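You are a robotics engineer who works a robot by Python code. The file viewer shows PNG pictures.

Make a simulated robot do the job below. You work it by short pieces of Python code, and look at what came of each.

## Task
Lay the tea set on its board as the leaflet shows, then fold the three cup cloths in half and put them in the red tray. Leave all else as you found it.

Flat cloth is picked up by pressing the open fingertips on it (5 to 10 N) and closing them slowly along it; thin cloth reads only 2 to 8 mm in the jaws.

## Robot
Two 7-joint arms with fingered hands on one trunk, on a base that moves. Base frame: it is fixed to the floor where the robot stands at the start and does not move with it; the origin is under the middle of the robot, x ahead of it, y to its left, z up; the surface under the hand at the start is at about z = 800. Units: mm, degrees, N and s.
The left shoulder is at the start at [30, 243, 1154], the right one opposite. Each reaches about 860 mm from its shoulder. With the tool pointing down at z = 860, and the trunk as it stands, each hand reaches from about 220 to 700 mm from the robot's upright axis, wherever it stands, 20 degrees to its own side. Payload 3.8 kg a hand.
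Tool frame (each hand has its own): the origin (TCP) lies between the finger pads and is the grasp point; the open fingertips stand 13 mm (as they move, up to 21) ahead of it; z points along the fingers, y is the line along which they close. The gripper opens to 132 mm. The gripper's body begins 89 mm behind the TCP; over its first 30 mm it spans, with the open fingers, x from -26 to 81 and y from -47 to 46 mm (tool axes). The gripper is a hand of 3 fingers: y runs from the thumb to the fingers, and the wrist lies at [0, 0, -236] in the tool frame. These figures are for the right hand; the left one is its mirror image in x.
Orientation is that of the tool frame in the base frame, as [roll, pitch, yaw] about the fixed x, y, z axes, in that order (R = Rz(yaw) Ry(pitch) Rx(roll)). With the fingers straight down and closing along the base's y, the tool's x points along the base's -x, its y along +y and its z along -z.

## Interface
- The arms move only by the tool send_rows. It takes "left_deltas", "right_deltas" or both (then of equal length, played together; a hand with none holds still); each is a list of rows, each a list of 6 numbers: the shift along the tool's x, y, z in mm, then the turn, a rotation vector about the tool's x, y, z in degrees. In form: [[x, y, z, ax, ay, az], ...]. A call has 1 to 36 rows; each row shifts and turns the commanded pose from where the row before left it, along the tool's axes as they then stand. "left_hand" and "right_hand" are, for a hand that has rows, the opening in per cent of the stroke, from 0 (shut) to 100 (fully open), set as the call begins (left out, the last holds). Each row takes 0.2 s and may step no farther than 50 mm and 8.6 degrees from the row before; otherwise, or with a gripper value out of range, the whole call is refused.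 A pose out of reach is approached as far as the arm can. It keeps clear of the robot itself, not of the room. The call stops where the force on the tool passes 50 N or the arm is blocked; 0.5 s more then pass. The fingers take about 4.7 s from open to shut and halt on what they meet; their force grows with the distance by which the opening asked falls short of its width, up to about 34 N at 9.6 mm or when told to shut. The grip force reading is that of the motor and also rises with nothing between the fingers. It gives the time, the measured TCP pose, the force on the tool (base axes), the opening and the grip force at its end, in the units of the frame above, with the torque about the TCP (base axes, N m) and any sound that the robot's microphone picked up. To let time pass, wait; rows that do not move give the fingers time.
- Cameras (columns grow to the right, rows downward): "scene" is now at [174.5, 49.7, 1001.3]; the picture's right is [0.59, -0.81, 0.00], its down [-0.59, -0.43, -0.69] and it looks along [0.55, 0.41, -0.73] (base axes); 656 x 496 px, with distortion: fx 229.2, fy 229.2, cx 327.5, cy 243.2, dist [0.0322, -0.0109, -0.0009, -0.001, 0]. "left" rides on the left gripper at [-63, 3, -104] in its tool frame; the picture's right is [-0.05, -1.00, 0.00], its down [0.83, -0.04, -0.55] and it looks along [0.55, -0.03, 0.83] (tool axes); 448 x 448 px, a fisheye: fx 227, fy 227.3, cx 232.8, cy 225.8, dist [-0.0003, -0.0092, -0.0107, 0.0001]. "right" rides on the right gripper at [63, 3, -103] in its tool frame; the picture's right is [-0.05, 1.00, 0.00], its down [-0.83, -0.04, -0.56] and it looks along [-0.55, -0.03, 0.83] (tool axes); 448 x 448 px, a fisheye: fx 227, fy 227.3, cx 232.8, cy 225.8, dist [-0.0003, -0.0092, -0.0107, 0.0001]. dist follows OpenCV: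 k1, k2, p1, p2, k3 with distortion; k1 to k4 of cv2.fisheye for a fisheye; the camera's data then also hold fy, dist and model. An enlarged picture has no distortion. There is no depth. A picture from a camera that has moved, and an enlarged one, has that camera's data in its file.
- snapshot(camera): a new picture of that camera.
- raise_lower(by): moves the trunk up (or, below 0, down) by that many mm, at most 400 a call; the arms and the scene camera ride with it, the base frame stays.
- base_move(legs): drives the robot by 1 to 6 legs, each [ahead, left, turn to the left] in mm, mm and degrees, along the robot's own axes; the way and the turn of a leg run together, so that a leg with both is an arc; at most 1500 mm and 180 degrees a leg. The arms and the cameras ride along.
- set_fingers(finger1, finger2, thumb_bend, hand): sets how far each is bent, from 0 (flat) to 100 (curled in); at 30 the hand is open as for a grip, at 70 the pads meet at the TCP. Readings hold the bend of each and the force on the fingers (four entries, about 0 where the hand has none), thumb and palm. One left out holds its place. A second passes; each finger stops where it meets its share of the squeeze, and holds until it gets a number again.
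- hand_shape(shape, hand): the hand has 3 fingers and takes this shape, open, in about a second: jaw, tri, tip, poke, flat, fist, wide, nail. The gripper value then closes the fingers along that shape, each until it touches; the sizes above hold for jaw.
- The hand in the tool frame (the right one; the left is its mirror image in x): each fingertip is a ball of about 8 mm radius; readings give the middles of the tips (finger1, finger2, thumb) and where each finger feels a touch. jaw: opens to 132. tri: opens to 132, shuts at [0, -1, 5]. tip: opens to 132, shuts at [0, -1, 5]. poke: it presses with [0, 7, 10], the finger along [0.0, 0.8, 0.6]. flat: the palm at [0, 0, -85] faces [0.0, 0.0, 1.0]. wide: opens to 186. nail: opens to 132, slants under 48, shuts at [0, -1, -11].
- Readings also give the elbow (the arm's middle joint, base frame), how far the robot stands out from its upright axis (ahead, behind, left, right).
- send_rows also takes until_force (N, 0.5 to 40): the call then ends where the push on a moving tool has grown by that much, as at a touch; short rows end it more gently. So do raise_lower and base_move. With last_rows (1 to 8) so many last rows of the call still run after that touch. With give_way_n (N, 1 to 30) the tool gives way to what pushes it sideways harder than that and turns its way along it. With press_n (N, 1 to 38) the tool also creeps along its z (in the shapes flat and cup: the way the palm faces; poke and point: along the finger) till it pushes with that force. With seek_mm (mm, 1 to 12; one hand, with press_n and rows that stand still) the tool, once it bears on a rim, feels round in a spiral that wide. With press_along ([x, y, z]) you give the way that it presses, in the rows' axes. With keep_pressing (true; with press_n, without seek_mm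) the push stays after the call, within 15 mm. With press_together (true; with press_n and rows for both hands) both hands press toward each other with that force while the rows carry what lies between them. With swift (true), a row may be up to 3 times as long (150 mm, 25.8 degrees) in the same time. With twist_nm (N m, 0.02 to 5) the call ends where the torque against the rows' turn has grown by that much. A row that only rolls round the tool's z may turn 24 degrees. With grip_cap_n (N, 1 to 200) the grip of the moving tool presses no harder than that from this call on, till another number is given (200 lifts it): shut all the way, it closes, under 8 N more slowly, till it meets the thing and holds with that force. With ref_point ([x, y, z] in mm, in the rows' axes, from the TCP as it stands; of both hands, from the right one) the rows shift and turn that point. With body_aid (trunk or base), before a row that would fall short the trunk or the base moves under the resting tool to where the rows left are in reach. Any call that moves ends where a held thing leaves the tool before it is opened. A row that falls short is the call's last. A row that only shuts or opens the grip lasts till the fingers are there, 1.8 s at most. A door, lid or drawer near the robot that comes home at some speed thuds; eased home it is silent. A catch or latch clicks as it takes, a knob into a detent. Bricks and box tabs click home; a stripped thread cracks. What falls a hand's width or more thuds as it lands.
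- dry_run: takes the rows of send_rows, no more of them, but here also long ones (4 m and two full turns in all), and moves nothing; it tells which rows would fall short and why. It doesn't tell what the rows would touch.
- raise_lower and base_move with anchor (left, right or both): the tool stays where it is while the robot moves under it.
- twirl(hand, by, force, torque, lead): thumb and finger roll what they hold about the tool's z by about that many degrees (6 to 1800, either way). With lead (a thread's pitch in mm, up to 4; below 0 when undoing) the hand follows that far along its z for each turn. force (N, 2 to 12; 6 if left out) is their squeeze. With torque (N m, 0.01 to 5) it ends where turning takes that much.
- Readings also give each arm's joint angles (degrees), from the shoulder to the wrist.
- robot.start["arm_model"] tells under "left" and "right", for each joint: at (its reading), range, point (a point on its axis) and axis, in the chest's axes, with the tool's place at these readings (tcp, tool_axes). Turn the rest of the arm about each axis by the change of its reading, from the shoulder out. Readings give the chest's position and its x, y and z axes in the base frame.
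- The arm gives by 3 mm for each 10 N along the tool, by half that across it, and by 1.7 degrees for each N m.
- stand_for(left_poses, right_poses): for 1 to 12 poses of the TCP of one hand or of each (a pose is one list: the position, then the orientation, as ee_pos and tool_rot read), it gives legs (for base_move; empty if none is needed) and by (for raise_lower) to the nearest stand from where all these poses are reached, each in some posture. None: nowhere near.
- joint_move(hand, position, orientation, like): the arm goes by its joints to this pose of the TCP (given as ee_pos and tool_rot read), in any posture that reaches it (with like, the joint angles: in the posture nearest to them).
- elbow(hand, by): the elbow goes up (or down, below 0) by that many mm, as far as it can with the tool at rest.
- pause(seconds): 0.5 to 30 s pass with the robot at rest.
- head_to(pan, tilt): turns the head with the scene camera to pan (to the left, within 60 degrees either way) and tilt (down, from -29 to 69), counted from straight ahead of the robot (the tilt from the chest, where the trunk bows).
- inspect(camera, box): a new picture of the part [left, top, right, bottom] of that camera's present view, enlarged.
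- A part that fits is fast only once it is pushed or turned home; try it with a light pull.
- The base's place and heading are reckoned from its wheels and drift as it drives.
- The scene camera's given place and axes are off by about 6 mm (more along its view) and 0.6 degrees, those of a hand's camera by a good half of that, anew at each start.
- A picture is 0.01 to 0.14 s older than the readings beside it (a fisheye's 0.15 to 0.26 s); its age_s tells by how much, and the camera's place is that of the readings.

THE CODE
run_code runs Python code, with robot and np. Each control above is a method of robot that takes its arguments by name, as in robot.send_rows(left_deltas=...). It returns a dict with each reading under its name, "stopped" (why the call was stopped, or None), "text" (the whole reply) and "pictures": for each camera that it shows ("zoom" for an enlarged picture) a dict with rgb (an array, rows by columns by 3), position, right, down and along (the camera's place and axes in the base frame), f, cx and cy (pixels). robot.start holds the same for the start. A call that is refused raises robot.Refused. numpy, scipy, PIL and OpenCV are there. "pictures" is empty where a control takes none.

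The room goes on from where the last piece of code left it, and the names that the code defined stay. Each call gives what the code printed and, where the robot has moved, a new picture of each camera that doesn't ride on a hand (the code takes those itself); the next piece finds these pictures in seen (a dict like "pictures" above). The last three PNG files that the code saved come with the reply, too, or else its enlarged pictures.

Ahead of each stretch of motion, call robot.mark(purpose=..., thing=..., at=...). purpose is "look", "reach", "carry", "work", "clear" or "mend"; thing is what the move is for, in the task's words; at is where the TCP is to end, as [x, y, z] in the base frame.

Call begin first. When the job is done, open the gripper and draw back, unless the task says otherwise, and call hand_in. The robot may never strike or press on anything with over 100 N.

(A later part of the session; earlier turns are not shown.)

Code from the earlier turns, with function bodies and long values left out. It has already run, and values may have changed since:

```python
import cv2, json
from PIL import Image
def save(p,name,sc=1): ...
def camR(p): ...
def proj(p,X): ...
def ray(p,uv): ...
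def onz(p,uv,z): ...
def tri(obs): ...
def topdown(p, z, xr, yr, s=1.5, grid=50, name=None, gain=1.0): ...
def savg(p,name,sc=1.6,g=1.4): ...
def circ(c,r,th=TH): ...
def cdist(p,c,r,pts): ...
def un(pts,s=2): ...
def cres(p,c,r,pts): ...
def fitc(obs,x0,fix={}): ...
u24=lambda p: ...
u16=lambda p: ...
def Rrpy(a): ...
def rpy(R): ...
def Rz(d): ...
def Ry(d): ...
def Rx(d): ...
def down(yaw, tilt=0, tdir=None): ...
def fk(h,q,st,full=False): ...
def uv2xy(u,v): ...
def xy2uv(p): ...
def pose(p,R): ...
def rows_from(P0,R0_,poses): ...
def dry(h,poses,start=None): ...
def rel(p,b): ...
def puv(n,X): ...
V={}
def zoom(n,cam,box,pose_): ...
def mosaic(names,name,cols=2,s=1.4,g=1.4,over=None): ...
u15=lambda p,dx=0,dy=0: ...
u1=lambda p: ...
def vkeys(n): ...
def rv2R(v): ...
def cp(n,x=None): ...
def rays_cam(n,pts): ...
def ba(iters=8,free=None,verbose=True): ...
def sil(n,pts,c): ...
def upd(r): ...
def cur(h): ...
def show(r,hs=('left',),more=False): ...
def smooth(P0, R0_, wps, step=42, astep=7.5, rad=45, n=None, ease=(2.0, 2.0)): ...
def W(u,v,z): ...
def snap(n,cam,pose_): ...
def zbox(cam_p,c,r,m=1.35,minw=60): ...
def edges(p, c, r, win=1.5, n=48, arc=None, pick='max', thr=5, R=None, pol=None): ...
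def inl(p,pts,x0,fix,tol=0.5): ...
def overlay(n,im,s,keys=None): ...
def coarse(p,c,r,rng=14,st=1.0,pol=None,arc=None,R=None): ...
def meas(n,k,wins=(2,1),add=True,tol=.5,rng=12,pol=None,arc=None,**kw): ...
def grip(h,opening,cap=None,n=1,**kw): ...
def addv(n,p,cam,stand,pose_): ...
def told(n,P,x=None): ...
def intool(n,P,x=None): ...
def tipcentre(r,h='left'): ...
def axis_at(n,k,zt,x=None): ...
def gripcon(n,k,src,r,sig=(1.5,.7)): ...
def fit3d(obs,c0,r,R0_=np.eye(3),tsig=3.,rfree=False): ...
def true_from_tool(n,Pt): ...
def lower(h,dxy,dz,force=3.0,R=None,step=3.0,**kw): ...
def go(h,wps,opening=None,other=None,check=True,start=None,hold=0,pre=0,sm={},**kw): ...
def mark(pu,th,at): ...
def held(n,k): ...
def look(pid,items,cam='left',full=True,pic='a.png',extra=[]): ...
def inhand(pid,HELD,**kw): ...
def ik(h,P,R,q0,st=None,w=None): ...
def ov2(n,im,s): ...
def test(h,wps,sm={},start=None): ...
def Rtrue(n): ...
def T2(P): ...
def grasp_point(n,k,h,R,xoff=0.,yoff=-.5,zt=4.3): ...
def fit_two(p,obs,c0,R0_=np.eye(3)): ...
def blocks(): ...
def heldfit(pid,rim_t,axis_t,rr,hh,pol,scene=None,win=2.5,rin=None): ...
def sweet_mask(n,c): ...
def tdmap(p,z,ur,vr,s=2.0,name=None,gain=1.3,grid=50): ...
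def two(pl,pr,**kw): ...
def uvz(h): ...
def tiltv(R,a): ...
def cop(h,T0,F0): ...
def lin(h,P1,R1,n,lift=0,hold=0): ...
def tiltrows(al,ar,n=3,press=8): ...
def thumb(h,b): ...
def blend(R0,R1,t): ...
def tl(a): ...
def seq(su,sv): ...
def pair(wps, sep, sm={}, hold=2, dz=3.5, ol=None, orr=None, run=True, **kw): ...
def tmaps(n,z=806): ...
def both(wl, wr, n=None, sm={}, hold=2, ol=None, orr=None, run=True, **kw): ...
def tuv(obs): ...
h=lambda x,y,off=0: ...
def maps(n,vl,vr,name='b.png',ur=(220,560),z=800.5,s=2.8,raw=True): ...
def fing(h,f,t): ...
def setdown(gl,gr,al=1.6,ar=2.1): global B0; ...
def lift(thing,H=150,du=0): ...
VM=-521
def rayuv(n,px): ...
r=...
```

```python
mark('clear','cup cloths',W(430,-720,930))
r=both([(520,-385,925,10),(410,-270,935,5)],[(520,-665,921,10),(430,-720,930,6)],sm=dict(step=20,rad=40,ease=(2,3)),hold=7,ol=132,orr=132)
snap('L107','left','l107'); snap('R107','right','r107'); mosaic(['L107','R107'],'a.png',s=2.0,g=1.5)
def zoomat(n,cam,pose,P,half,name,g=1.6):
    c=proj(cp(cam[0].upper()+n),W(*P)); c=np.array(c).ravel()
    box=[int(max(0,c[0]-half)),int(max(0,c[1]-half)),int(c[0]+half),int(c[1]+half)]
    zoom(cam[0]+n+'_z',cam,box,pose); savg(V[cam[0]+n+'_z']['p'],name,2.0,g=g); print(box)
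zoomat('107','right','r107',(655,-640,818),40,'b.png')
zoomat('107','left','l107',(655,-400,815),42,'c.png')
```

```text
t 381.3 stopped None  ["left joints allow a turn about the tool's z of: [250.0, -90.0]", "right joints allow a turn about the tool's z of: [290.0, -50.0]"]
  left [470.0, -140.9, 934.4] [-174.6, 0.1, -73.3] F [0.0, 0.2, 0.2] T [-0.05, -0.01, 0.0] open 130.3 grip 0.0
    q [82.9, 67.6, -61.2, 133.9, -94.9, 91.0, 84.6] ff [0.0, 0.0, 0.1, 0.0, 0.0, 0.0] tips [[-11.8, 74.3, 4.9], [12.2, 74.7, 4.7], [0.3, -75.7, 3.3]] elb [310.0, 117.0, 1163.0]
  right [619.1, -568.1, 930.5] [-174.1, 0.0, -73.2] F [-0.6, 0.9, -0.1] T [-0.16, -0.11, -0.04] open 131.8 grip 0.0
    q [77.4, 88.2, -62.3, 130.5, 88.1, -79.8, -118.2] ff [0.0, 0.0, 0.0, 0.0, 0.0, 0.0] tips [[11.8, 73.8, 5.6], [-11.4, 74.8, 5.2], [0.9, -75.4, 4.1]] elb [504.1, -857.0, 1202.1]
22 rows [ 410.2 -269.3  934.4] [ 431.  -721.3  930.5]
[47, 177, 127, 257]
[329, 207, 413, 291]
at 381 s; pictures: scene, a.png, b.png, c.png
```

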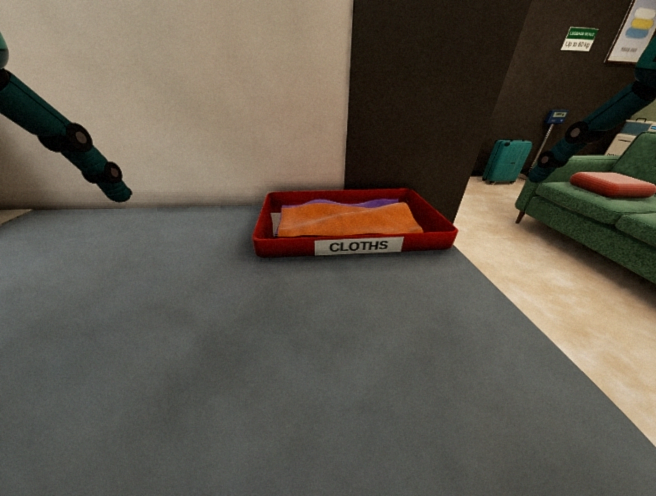

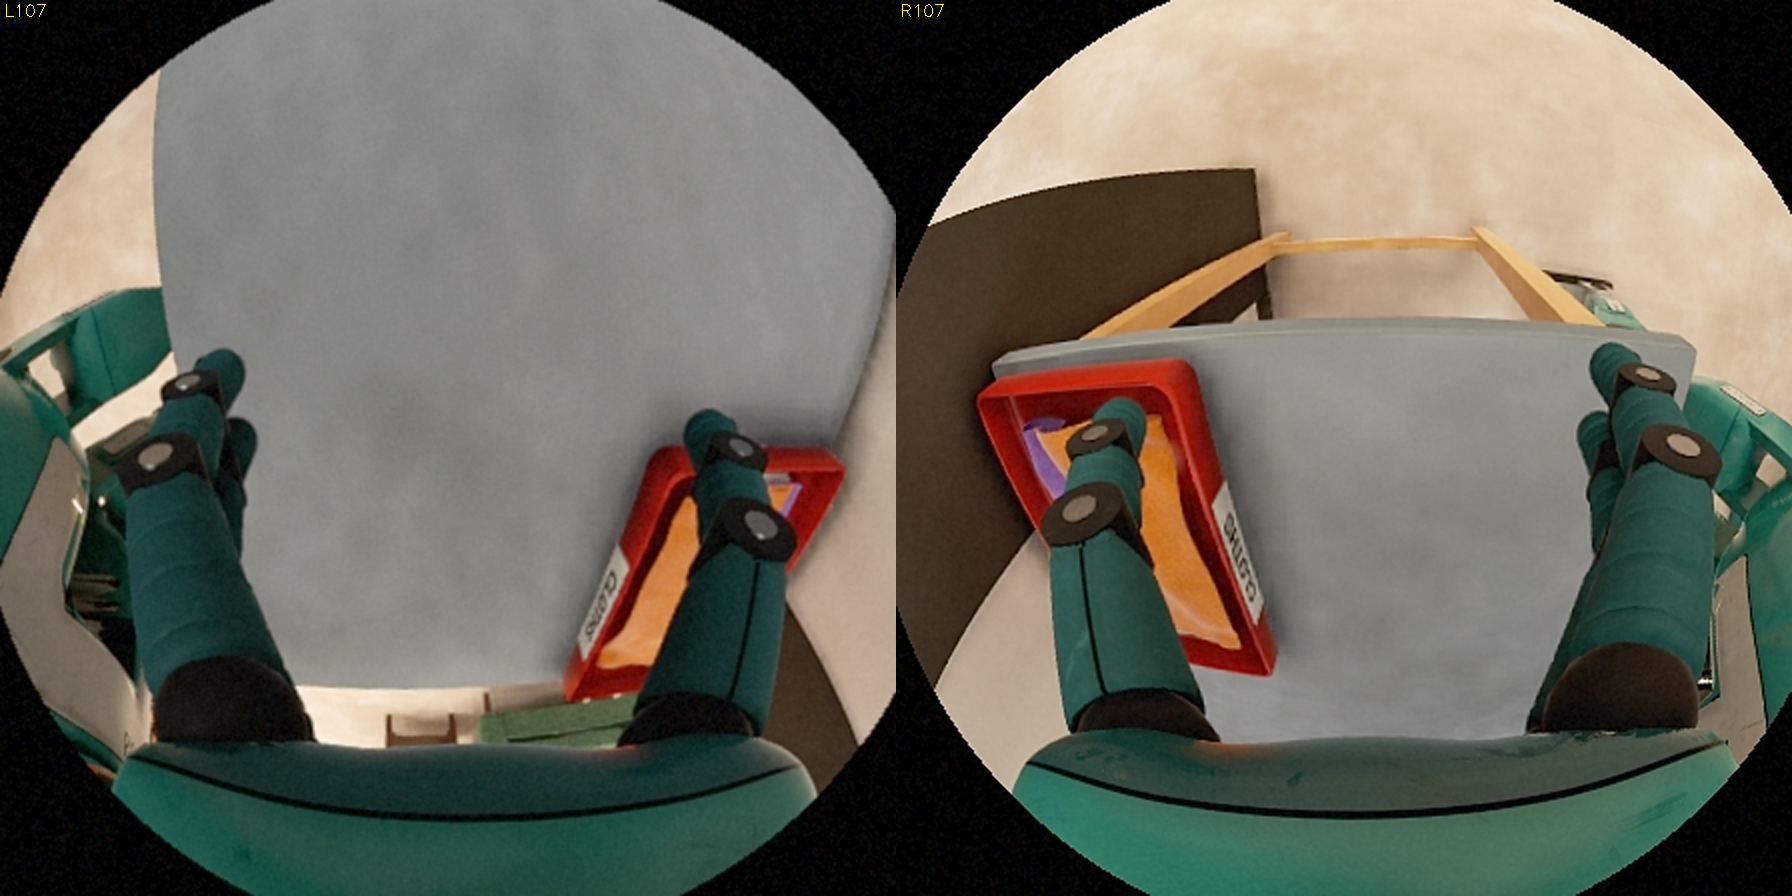

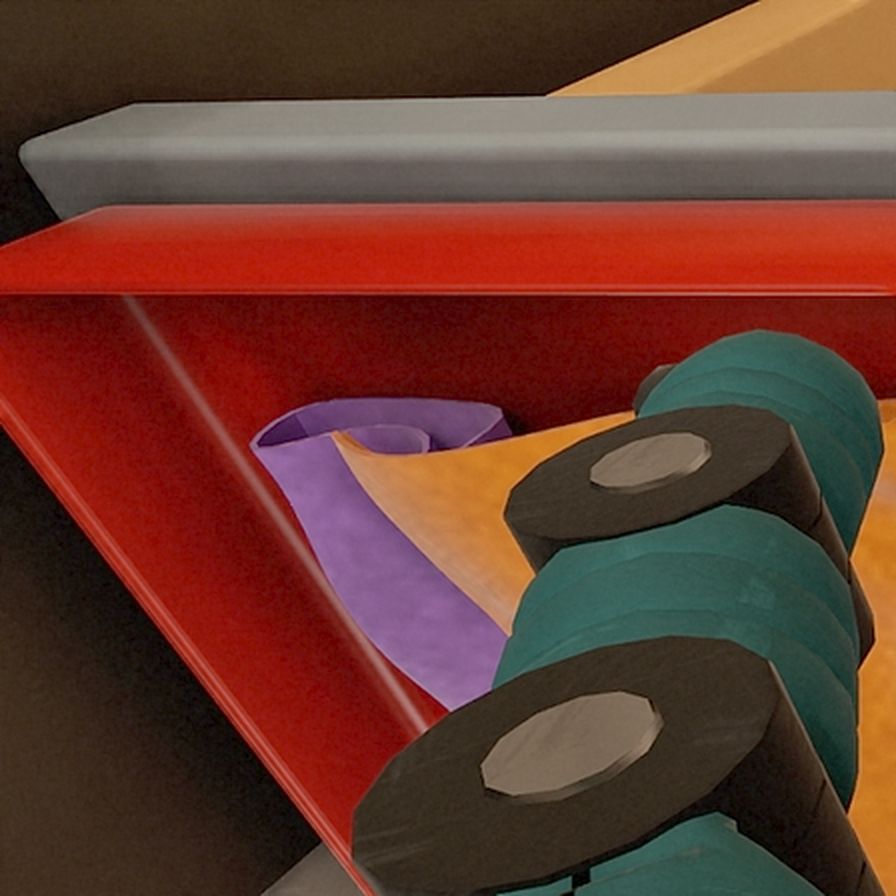

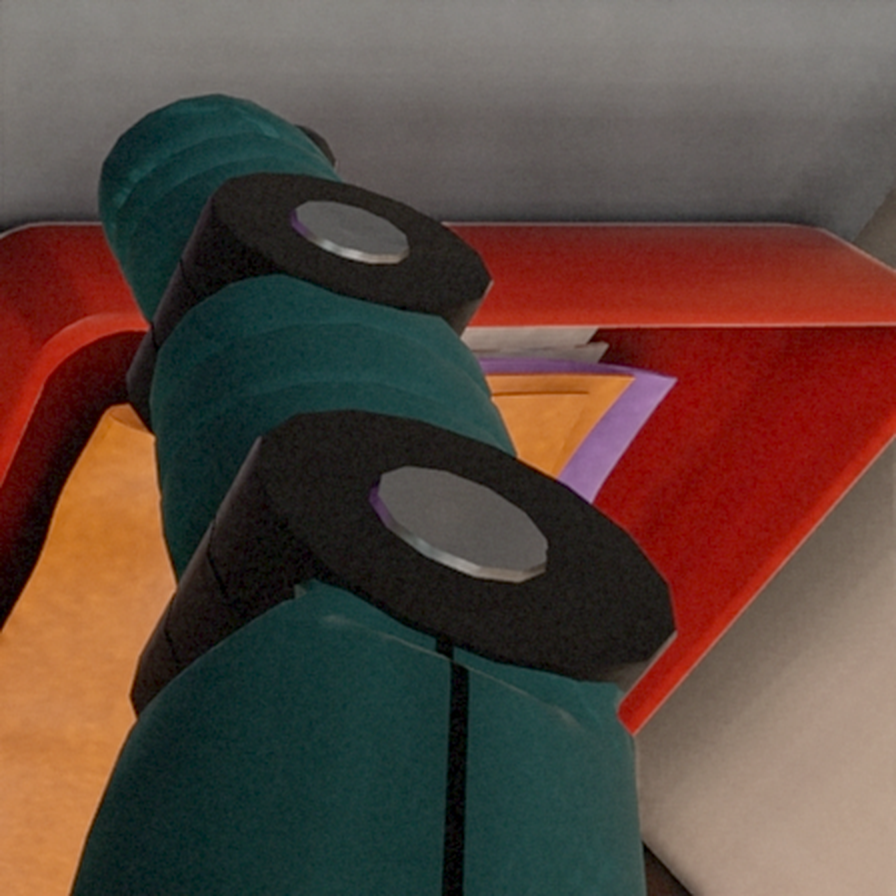

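```python
print('upper right corner',tuv([('R106',h(1152,274,896)),('r107_z',h(333,433,0)),('s106_t',h(938,377,0))]))
print('fold right end',tuv([('R106',h(1384,252,896)),('R107',h(1162,416,896))]))
print('left corner lower',tuv([('L106',h(692,281,0)),('l107_z',h(635,376,0)),('s106_t',h(256,405,0))]))
print('fold left end',tuv([('L106',h(457,269,0)),('l107_z',h(111,407,0))]))
print('purple fold right',tuv([('R106',h(1128,281,896)),('r107_z',h(251,442,0)),('s106_t',h(896,356,0))]))
zoom('r107_y','right',[58,196,98,236],'r107'); a=V['r107_y']['p']['rgb']
zoom('s107_y','scene',[375,185,440,245],'s73'); b=V['s107_y']['p']['rgb']
g=lambda im:(255*(im/255.)**(1/1.5)).astype(np.uint8)
Image.fromarray(cv2.resize(g(a),None,fx=2.2,fy=2.2,interpolation=cv2.INTER_CUBIC)).save('a.png')
Image.fromarray(cv2.resize(g(b),None,fx=2,fy=2,interpolation=cv2.INTER_CUBIC)).save('b.png')
```

```text
upper right corner (array([ 687.6, -649.9,  827. ]), array([0.9, 3.4, 2.6]))
fold right end (array([ 579.3, -646.6,  801.8]), array([0.9, 0.9]))
left corner lower (array([ 713.6, -388.7,  814.3]), array([2. , 1.2, 1.5]))
fold left end (array([ 584. , -389.8,  823.3]), array([1.2, 1.2]))
purple fold right (array([ 711.1, -645.1,  823.3]), array([2.6, 3.5, 6. ]))
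at 381 s; pictures: a.png, b.png
```

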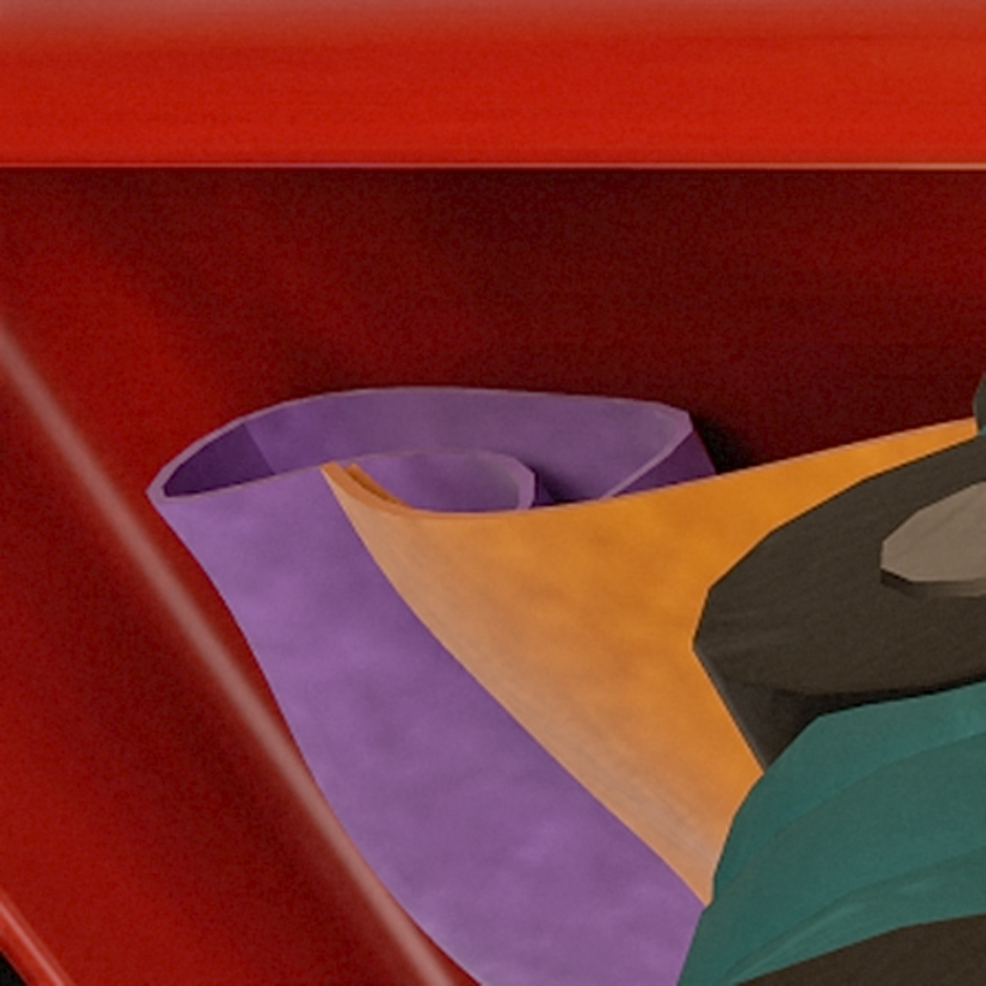

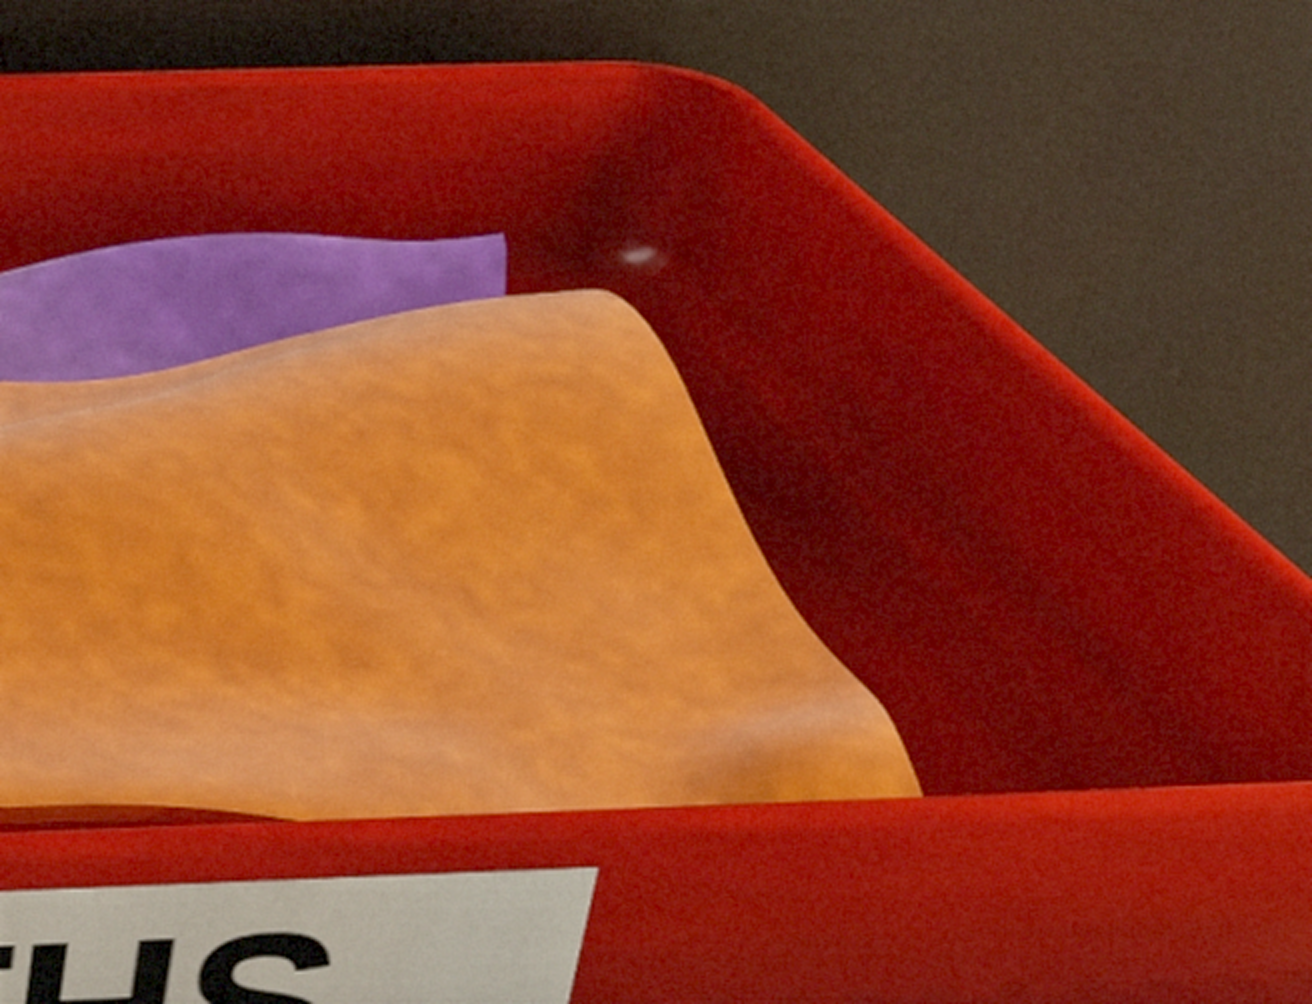

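```python
mark('look','tea set',cur('left')[0])
r=upd(robot.head_to(pan=58,tilt=20))
p=robot.snapshot(camera='scene')['pictures']['scene']; savg(p,'a.png',2.0,g=1.4)
```

```text
at 383 s; pictures: scene, a.png
```

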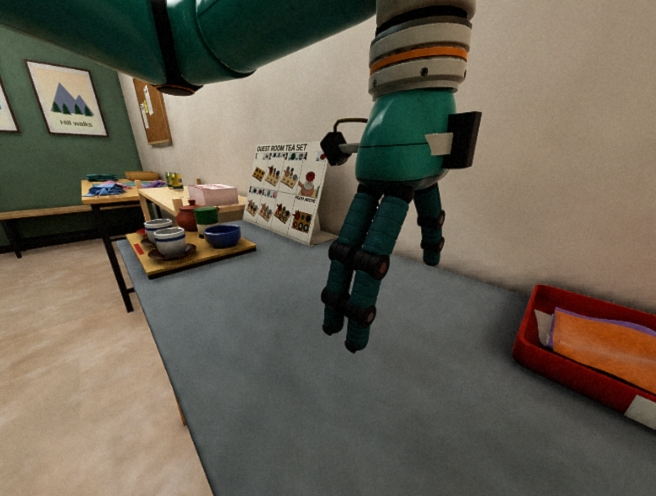

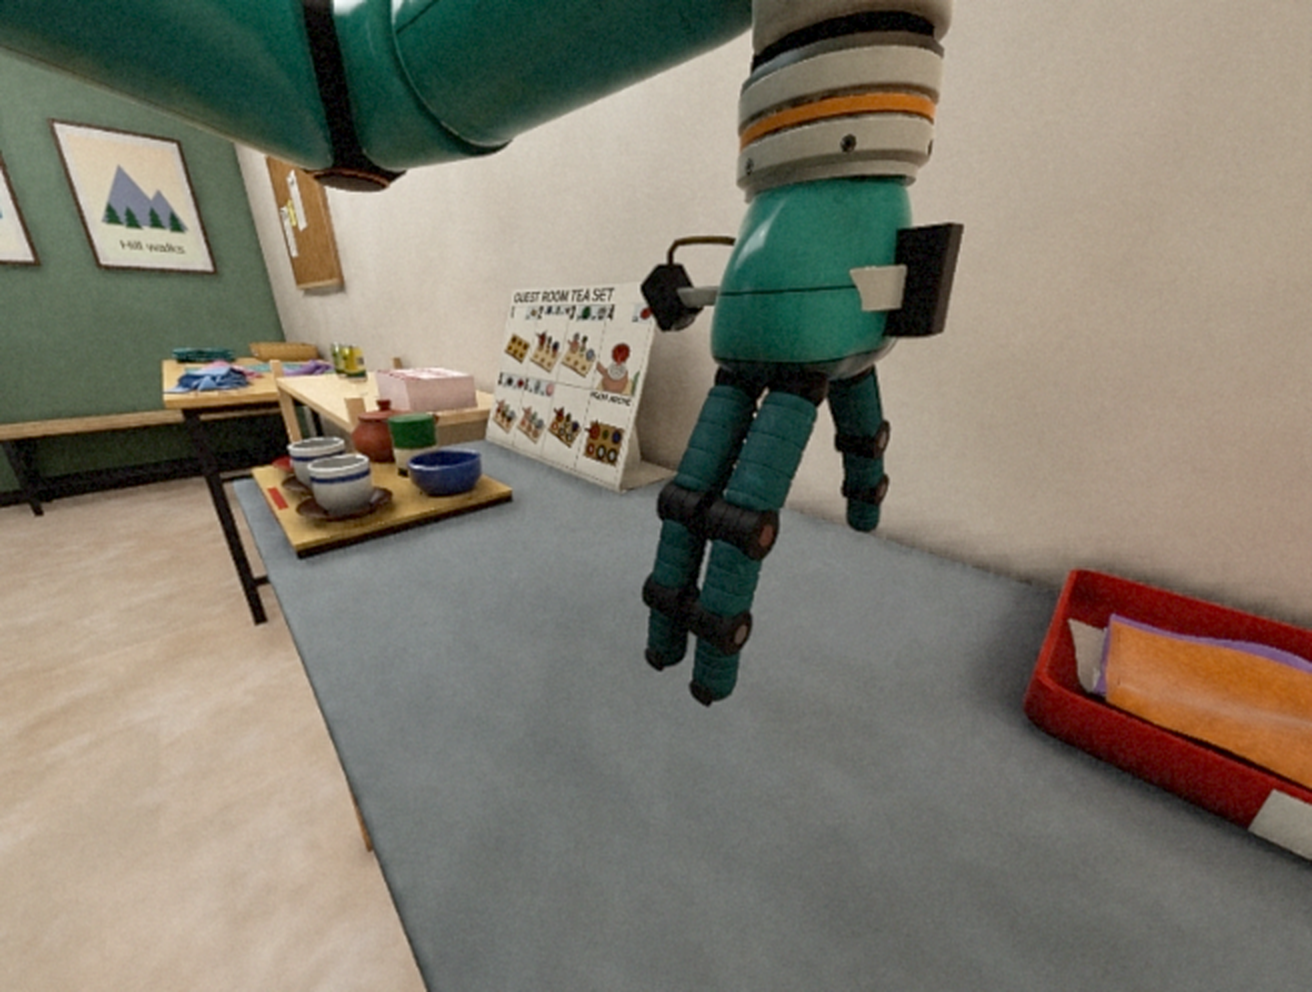

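```python
p=robot.inspect(camera='scene',box=[115,180,270,290])['pictures']['zoom']; savg(p,'a.png',2.0,g=1.5)
p=robot.inspect(camera='scene',box=[235,135,335,250])['pictures']['zoom']; savg(p,'b.png',2.0,g=1.2)
```

```text
at 383 s; pictures: a.png, b.png
```

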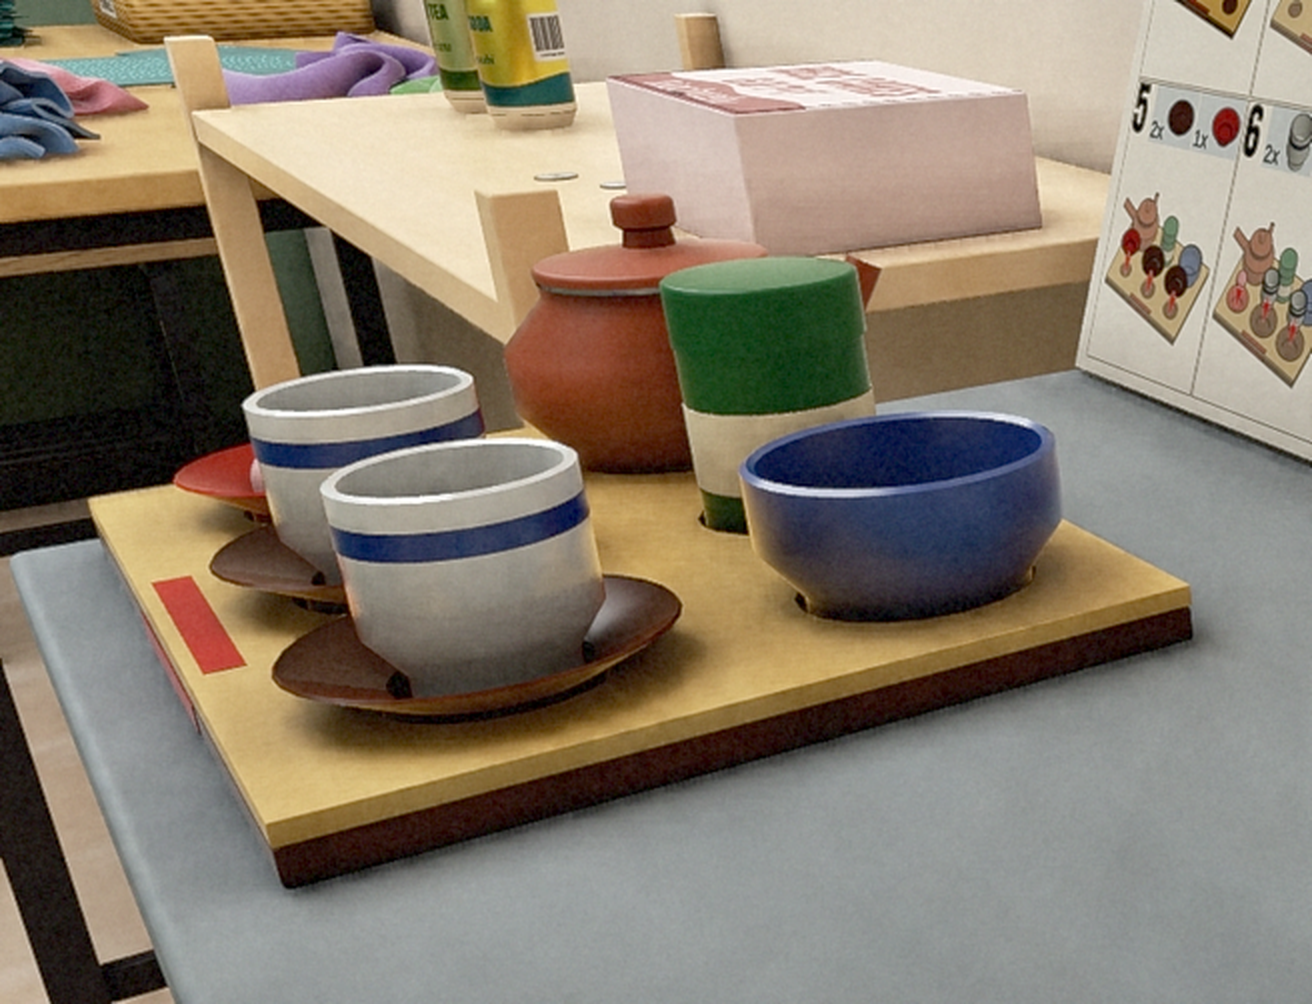

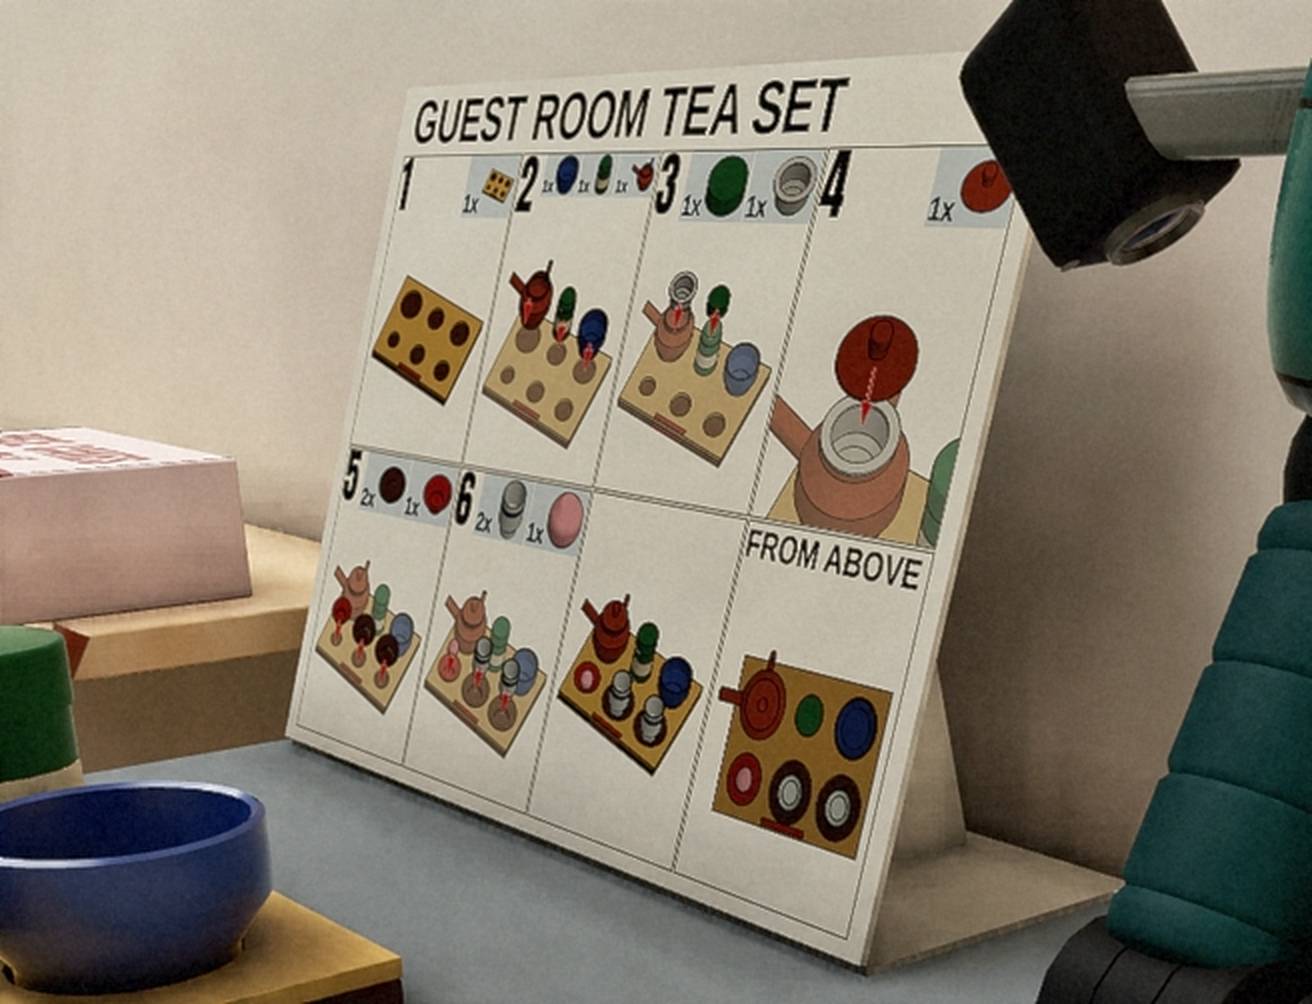

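Request:
hand_in()

```text
Handed in.
```

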